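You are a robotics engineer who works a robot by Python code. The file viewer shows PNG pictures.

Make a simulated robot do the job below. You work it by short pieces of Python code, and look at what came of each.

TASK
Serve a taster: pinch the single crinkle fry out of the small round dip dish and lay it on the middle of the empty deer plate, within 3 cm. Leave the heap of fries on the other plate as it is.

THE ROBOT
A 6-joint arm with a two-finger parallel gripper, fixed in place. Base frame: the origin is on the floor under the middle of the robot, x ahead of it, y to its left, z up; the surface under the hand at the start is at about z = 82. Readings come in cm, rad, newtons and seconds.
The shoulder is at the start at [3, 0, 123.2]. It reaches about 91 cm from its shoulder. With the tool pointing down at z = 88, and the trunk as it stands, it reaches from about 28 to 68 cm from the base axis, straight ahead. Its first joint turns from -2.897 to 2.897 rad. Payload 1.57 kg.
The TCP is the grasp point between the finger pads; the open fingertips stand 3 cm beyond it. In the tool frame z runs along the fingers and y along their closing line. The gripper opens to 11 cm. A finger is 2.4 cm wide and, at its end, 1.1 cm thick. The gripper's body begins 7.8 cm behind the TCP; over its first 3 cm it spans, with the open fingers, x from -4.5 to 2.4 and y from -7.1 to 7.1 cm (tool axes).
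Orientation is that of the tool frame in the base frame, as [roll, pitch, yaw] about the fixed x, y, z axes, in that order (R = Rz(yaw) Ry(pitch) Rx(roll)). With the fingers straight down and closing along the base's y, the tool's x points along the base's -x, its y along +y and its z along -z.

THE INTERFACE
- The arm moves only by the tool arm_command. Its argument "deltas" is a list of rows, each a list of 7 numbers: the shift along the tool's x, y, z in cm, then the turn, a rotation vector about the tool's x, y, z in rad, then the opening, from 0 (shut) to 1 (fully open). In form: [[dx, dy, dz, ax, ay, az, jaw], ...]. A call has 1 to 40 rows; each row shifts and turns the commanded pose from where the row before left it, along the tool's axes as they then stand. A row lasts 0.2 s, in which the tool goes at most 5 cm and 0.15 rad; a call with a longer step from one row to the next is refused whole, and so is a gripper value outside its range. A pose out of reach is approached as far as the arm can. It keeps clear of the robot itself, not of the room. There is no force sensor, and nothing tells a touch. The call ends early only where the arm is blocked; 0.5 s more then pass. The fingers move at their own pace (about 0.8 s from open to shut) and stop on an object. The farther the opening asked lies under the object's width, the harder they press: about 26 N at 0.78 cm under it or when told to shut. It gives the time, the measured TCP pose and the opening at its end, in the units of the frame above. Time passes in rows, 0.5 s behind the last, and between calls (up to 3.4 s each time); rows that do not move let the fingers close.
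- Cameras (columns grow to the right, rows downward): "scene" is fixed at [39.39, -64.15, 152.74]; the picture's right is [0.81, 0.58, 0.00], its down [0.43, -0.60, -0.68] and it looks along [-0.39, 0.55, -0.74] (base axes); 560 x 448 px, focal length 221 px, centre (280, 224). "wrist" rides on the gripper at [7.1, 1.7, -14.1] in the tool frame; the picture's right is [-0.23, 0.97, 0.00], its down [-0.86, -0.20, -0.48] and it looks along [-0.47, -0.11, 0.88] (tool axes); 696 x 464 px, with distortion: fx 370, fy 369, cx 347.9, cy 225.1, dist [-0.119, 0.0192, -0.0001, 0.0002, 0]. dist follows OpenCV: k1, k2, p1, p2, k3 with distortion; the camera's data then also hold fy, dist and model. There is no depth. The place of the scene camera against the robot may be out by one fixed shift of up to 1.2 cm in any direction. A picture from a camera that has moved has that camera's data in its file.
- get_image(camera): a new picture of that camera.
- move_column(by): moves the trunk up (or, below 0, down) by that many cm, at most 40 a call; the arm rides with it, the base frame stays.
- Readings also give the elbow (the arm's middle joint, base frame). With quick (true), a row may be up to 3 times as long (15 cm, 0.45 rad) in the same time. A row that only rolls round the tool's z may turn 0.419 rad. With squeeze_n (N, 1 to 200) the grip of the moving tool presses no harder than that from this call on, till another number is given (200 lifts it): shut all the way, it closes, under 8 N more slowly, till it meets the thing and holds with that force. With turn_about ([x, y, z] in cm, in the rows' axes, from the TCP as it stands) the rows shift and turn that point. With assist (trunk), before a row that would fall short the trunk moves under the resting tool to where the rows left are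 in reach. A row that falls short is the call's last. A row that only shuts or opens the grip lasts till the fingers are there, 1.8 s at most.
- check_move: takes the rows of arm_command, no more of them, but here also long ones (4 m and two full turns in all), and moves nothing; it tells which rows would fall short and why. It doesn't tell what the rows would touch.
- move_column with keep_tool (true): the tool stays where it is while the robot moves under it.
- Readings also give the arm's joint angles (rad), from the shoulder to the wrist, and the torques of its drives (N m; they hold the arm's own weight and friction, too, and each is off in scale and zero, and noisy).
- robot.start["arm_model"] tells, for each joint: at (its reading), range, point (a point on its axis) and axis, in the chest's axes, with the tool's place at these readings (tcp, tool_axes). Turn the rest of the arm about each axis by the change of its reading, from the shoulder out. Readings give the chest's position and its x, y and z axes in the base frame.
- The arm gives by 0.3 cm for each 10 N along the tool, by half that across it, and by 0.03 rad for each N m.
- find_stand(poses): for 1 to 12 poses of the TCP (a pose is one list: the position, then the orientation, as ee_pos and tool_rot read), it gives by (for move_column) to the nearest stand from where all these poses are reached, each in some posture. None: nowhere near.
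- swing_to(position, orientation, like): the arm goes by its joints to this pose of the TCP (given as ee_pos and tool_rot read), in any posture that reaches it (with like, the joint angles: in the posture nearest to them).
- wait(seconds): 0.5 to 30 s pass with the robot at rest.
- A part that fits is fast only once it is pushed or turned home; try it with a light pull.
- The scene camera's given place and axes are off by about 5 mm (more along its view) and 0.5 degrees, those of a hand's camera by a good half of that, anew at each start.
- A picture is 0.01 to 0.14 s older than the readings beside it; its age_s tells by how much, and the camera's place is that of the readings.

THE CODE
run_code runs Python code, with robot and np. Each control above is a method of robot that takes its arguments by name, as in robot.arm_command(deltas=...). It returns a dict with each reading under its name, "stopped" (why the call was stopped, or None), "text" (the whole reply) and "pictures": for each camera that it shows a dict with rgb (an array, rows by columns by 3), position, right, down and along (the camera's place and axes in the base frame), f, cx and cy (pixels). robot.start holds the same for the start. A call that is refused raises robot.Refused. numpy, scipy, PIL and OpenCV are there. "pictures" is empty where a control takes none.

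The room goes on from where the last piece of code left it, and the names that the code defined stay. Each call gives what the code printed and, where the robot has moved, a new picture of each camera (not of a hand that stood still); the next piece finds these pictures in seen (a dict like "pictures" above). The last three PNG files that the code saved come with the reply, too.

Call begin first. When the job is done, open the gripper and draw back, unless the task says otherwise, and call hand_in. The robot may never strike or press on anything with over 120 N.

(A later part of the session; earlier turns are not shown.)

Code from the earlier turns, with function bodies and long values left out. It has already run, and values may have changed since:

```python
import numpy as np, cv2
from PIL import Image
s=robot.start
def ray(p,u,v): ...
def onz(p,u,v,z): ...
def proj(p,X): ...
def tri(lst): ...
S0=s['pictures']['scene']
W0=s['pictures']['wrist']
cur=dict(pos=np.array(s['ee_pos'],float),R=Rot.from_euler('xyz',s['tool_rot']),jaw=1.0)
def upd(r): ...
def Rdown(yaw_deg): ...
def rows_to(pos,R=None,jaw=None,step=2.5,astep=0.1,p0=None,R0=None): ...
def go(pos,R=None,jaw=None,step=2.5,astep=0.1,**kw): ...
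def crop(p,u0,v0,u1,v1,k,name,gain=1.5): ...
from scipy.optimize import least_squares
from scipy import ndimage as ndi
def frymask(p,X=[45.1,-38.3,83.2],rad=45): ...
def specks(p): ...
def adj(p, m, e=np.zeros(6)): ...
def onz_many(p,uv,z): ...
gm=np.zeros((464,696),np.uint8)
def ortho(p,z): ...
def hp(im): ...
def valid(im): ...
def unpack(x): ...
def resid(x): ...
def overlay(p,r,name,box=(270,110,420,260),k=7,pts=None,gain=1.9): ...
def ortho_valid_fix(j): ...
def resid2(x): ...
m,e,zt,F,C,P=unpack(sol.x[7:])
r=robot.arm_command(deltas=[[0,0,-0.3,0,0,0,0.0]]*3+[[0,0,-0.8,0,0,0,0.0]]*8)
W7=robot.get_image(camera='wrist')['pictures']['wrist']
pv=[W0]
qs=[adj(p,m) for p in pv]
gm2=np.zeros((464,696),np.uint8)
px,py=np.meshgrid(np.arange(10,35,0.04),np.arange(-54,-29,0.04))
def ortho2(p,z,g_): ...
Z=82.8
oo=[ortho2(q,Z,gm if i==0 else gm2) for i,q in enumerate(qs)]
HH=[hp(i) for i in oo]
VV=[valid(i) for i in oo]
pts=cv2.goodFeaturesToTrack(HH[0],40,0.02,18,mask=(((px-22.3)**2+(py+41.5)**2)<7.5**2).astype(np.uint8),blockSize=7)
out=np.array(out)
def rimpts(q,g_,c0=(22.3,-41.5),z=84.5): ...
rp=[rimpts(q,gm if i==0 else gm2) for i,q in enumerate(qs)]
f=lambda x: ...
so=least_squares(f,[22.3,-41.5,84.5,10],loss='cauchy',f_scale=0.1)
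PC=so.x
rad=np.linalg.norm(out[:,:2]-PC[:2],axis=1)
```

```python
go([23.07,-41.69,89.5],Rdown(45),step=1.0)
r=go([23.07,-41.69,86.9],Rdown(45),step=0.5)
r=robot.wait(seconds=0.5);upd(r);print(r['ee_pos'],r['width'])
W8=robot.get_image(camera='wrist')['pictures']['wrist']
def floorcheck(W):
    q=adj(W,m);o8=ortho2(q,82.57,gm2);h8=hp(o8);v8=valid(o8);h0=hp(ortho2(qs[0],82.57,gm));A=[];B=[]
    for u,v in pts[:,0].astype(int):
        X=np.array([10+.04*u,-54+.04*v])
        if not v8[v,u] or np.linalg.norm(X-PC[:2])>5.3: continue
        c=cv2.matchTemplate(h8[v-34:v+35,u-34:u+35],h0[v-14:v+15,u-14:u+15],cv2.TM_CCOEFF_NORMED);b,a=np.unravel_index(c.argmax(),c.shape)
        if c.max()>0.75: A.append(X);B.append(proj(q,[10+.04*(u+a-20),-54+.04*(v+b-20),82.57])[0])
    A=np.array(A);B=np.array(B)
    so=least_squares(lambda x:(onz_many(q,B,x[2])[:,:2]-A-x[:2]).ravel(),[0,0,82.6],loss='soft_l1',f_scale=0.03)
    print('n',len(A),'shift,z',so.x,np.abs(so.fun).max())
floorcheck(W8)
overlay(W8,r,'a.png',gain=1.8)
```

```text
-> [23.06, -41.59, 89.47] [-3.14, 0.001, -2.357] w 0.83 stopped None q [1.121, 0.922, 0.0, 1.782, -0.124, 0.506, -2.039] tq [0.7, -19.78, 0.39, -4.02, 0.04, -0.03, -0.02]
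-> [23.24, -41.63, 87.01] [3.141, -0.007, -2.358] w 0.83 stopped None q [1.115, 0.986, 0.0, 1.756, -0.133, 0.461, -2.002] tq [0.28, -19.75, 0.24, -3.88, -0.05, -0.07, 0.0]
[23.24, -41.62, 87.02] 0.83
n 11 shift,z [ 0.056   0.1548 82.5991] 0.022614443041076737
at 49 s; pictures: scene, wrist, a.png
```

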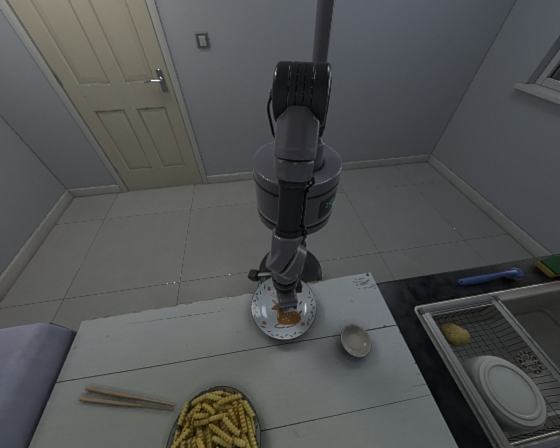

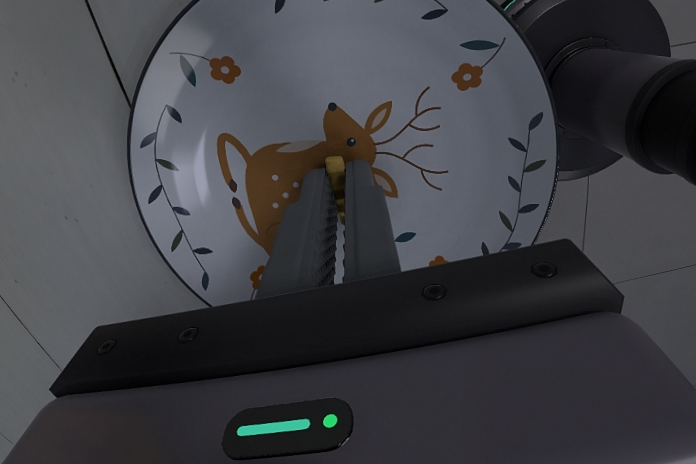

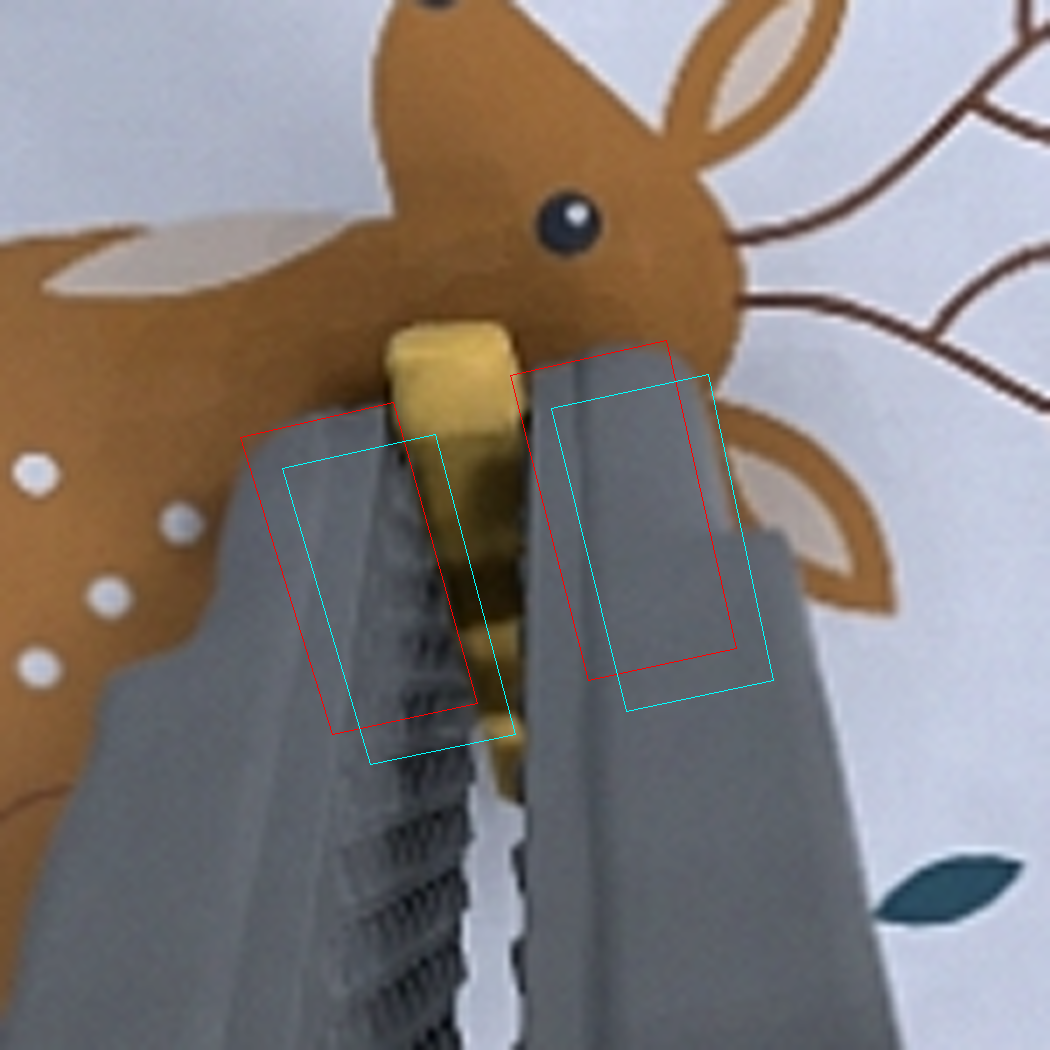

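```python
r=robot.arm_command(deltas=[[0,0,0.25,0,0,0,0.0]]*3+[[0,0,0.15,0,0,0,0.0]]*3+[[0,0,0,0,0,0,0.0]]*2);upd(r);print(r['ee_pos'],r['width'],r['stopped'],r['joint torques'])
W9=robot.get_image(camera='wrist')['pictures']['wrist']
floorcheck(W9);overlay(W9,r,'a.png',gain=1.8)
```

```text
[23.21, -41.74, 85.94] 0.83 None [0.05, -17.41, 0.29, -3.0, 0.07, -0.06, -0.02]
n 7 shift,z [ 0.0481  0.0544 82.5292] 0.022794880458936115
at 51 s; pictures: scene, wrist, a.png
```

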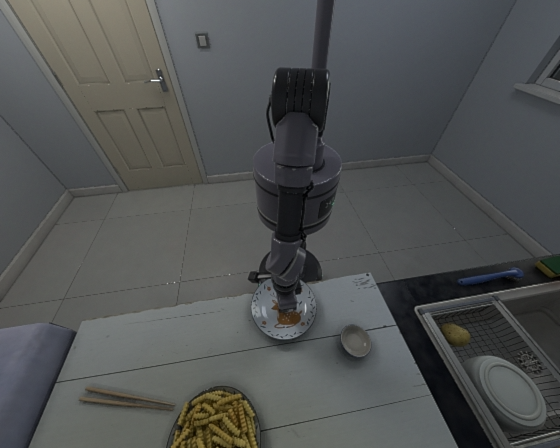

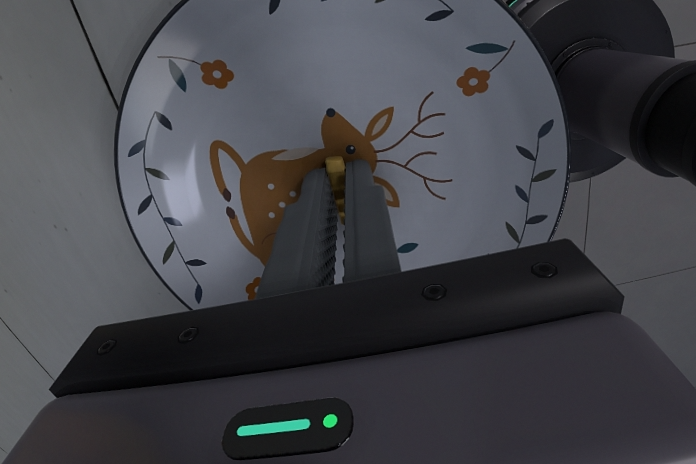

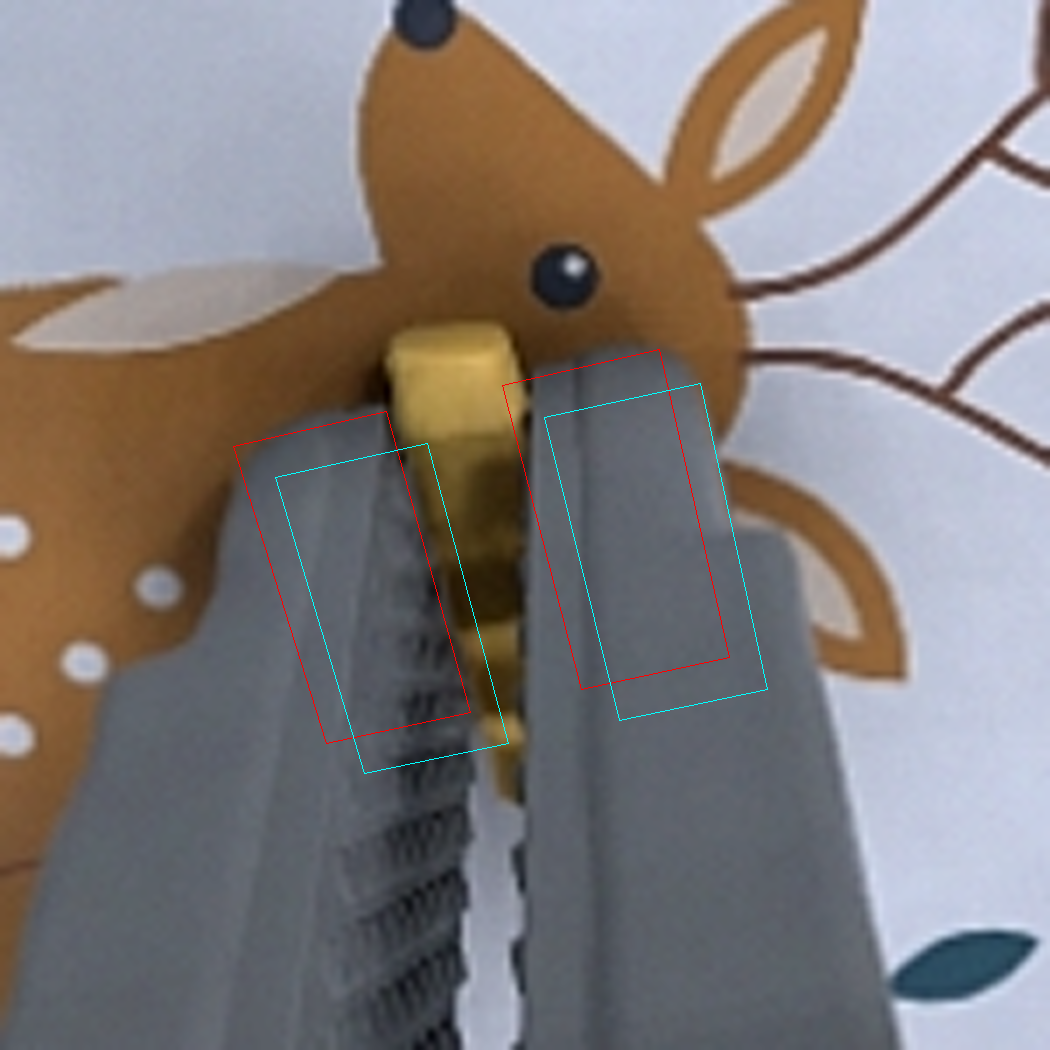

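```python
r=robot.arm_command(deltas=[[0,0,0,0,0,0,0.12],[0,0,0,0,0,0,0.2],[0,0,0,0,0,0,0.25],[0,0,0,0,0,0,0.25]]);upd(r);cur['jaw']=0.25;print(r['ee_pos'],r['width'],r['stopped'],r['joint torques'])
W10=robot.get_image(camera='wrist')['pictures']['wrist']
overlay(W10,r,'a.png',gain=1.8)
```

```text
[23.21, -41.7, 85.79] 2.76 None [0.81, -18.35, 0.34, -3.08, -0.03, 0.02, 0.01]
at 52 s; pictures: scene, wrist, a.png
```

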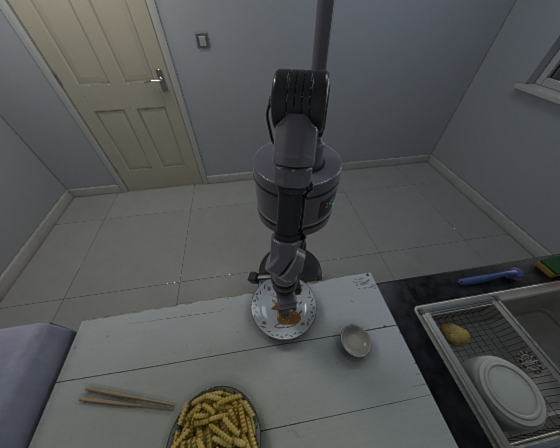

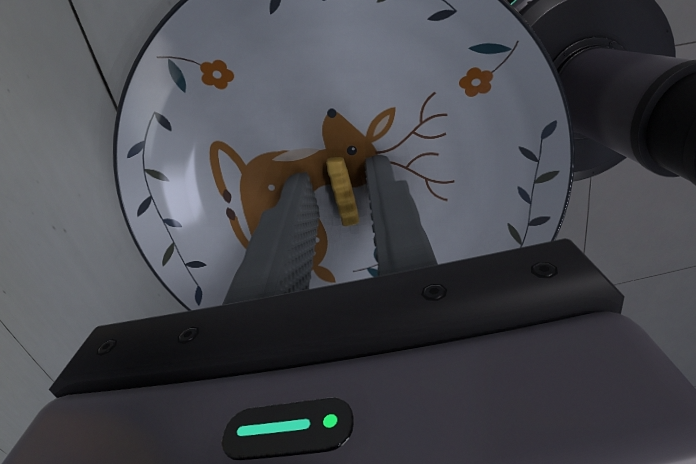

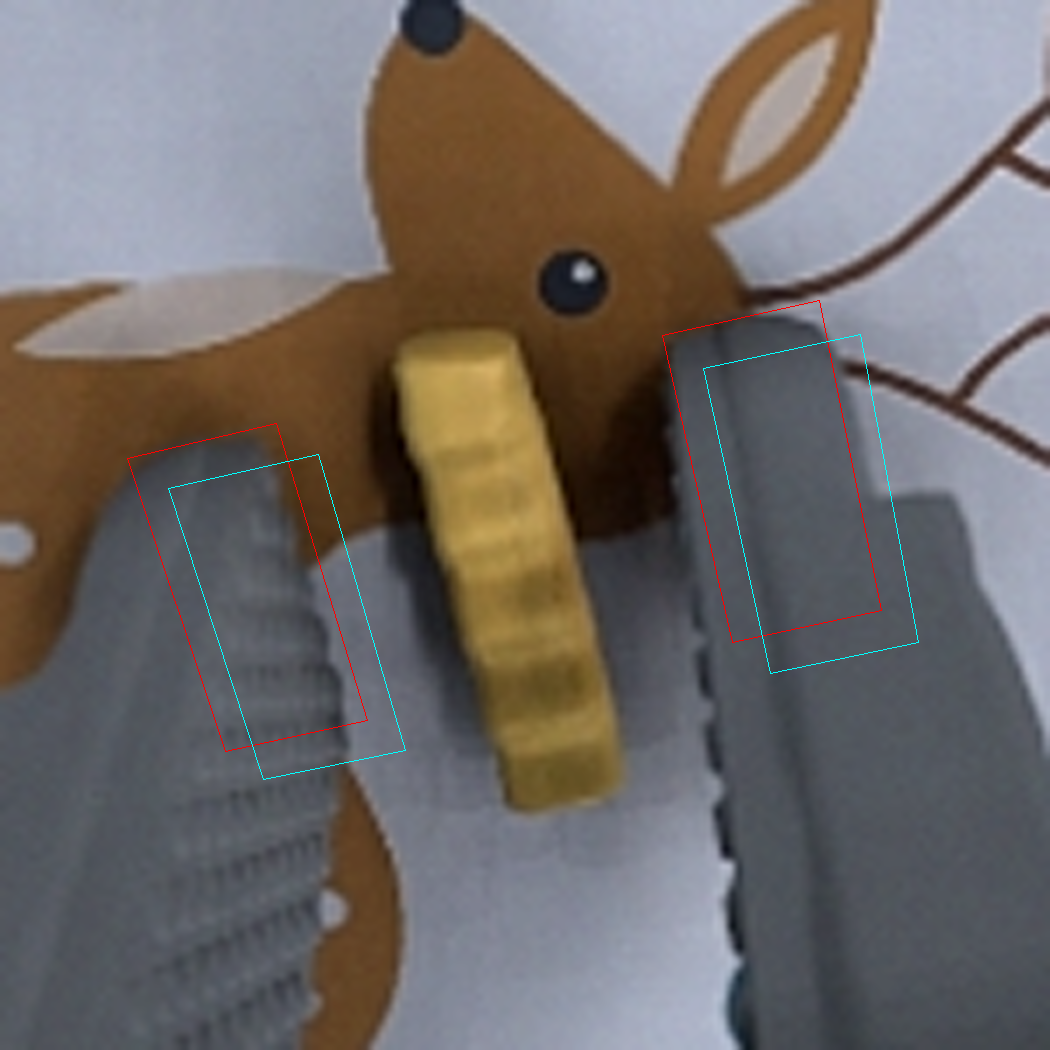

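```python
r=robot.arm_command(deltas=[[0,0,-0.5,0,0,0,0.25]]*2+[[0,0,-1.5,0,0,0,0.25]]*6);upd(r)
r=go(s['ee_pos'],Rdown(0),jaw=1.0,step=1.5,squeeze_n=200)
r=robot.wait(seconds=2);upd(r);print(r['ee_pos'],r['width'])
WF=robot.get_image(camera='wrist')['pictures']['wrist'];SF=robot.get_image(camera='scene')['pictures']['scene']
q=adj(WF,m)
rpF=rimpts(q,gm)
so=least_squares(lambda x:np.linalg.norm(onz_many(q,rpF,PC[2])[:,:2]-x[:2],axis=1)-x[2],[23,-41.7,10],loss='cauchy',f_scale=0.1);print('plate now',so.x,'before',PC)
hsv=cv2.cvtColor(WF['rgb'],cv2.COLOR_RGB2HSV);u,v=proj(q,[23.1,-41.7,83.1])[0];Y,Xx=np.mgrid[:464,:696]
mk=(hsv[...,0]>=19)&(hsv[...,0]<30)&(hsv[...,1]>110)&((Xx-u)**2+(Y-v)**2<40**2);mk=ndi.binary_opening(mk,iterations=2)
yy,xx=np.nonzero(mk);X=onz(q,xx.mean(),yy.mean(),83.1);print('fry',X,mk.sum(),'off middle',np.linalg.norm(X[:2]-so.x[:2]))
crop(WF,200,0,440,220,4,'a.png',1.5)
Image.fromarray(np.hstack([S0['rgb'][260:448,60:400],SF['rgb'][260:448,60:400]])).resize((2040,564),Image.BICUBIC).save('b.png')
```

```text
-> [23.88, -39.47, 105.3] [-3.133, -0.001, 3.141] w 10.97 stopped None q [1.082, 0.538, 0.0, 1.874, -0.227, 0.841, -1.297] tq [0.54, -15.88, 0.17, -5.81, -0.03, 0.09, -0.04]
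[23.89, -39.49, 105.26] 10.97
plate now [ 23.0789 -41.6762   9.9815] before [ 23.075  -41.685   85.2589   9.9937]
fry [ 23.0807 -41.7434  83.1   ] 314 off middle 0.06721325276788764
at 58 s; pictures: scene, wrist, a.png
```

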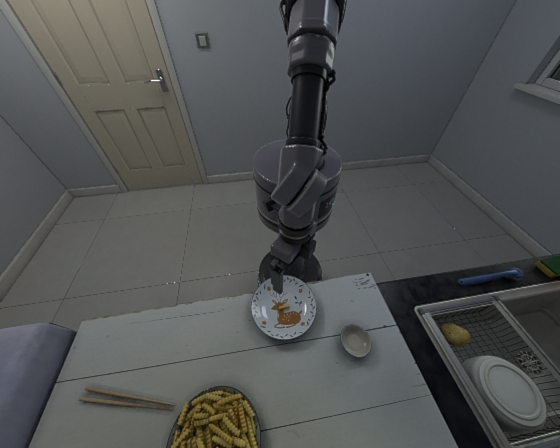

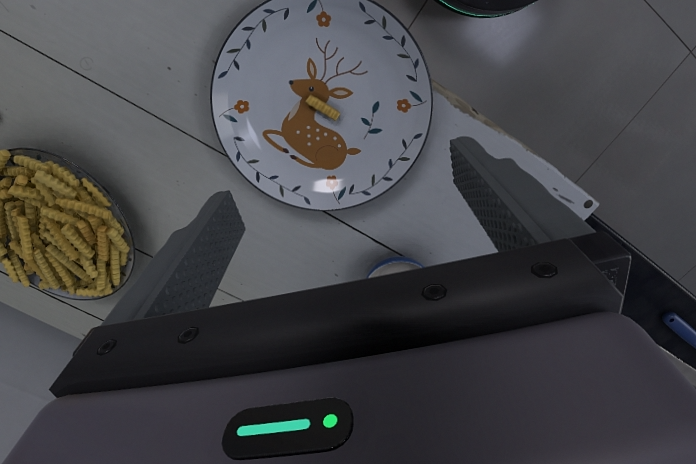

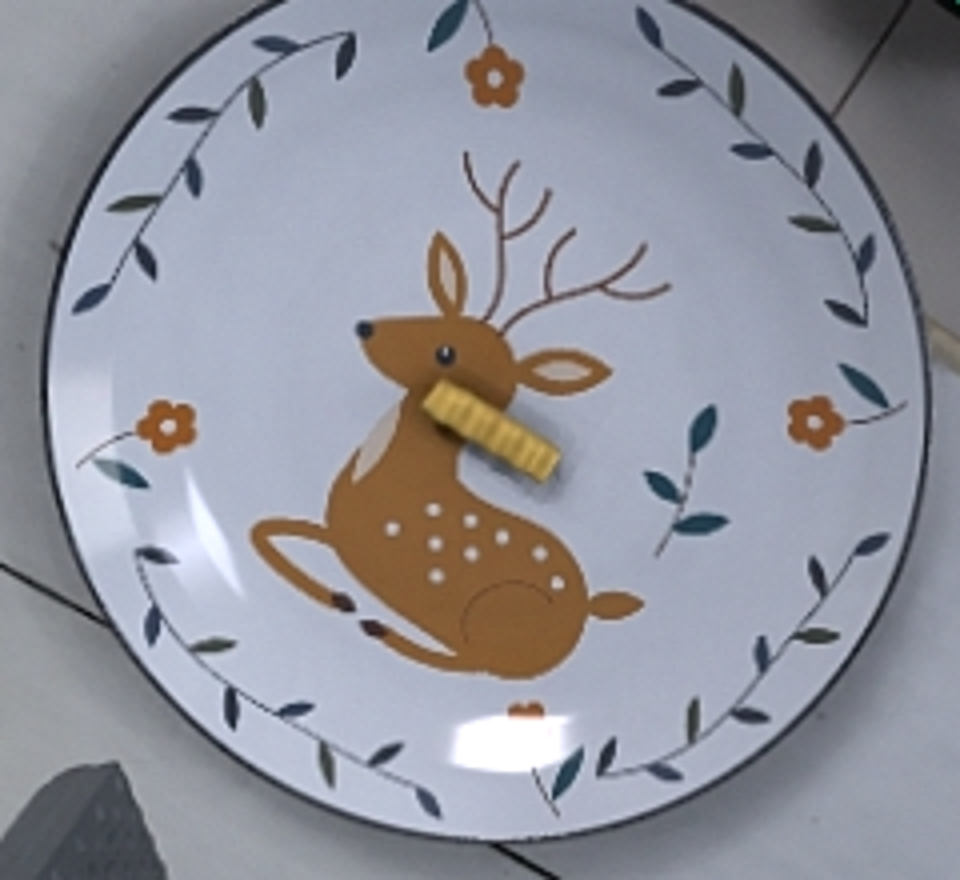

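Request:
hand_in()

```text
Handed in.
```

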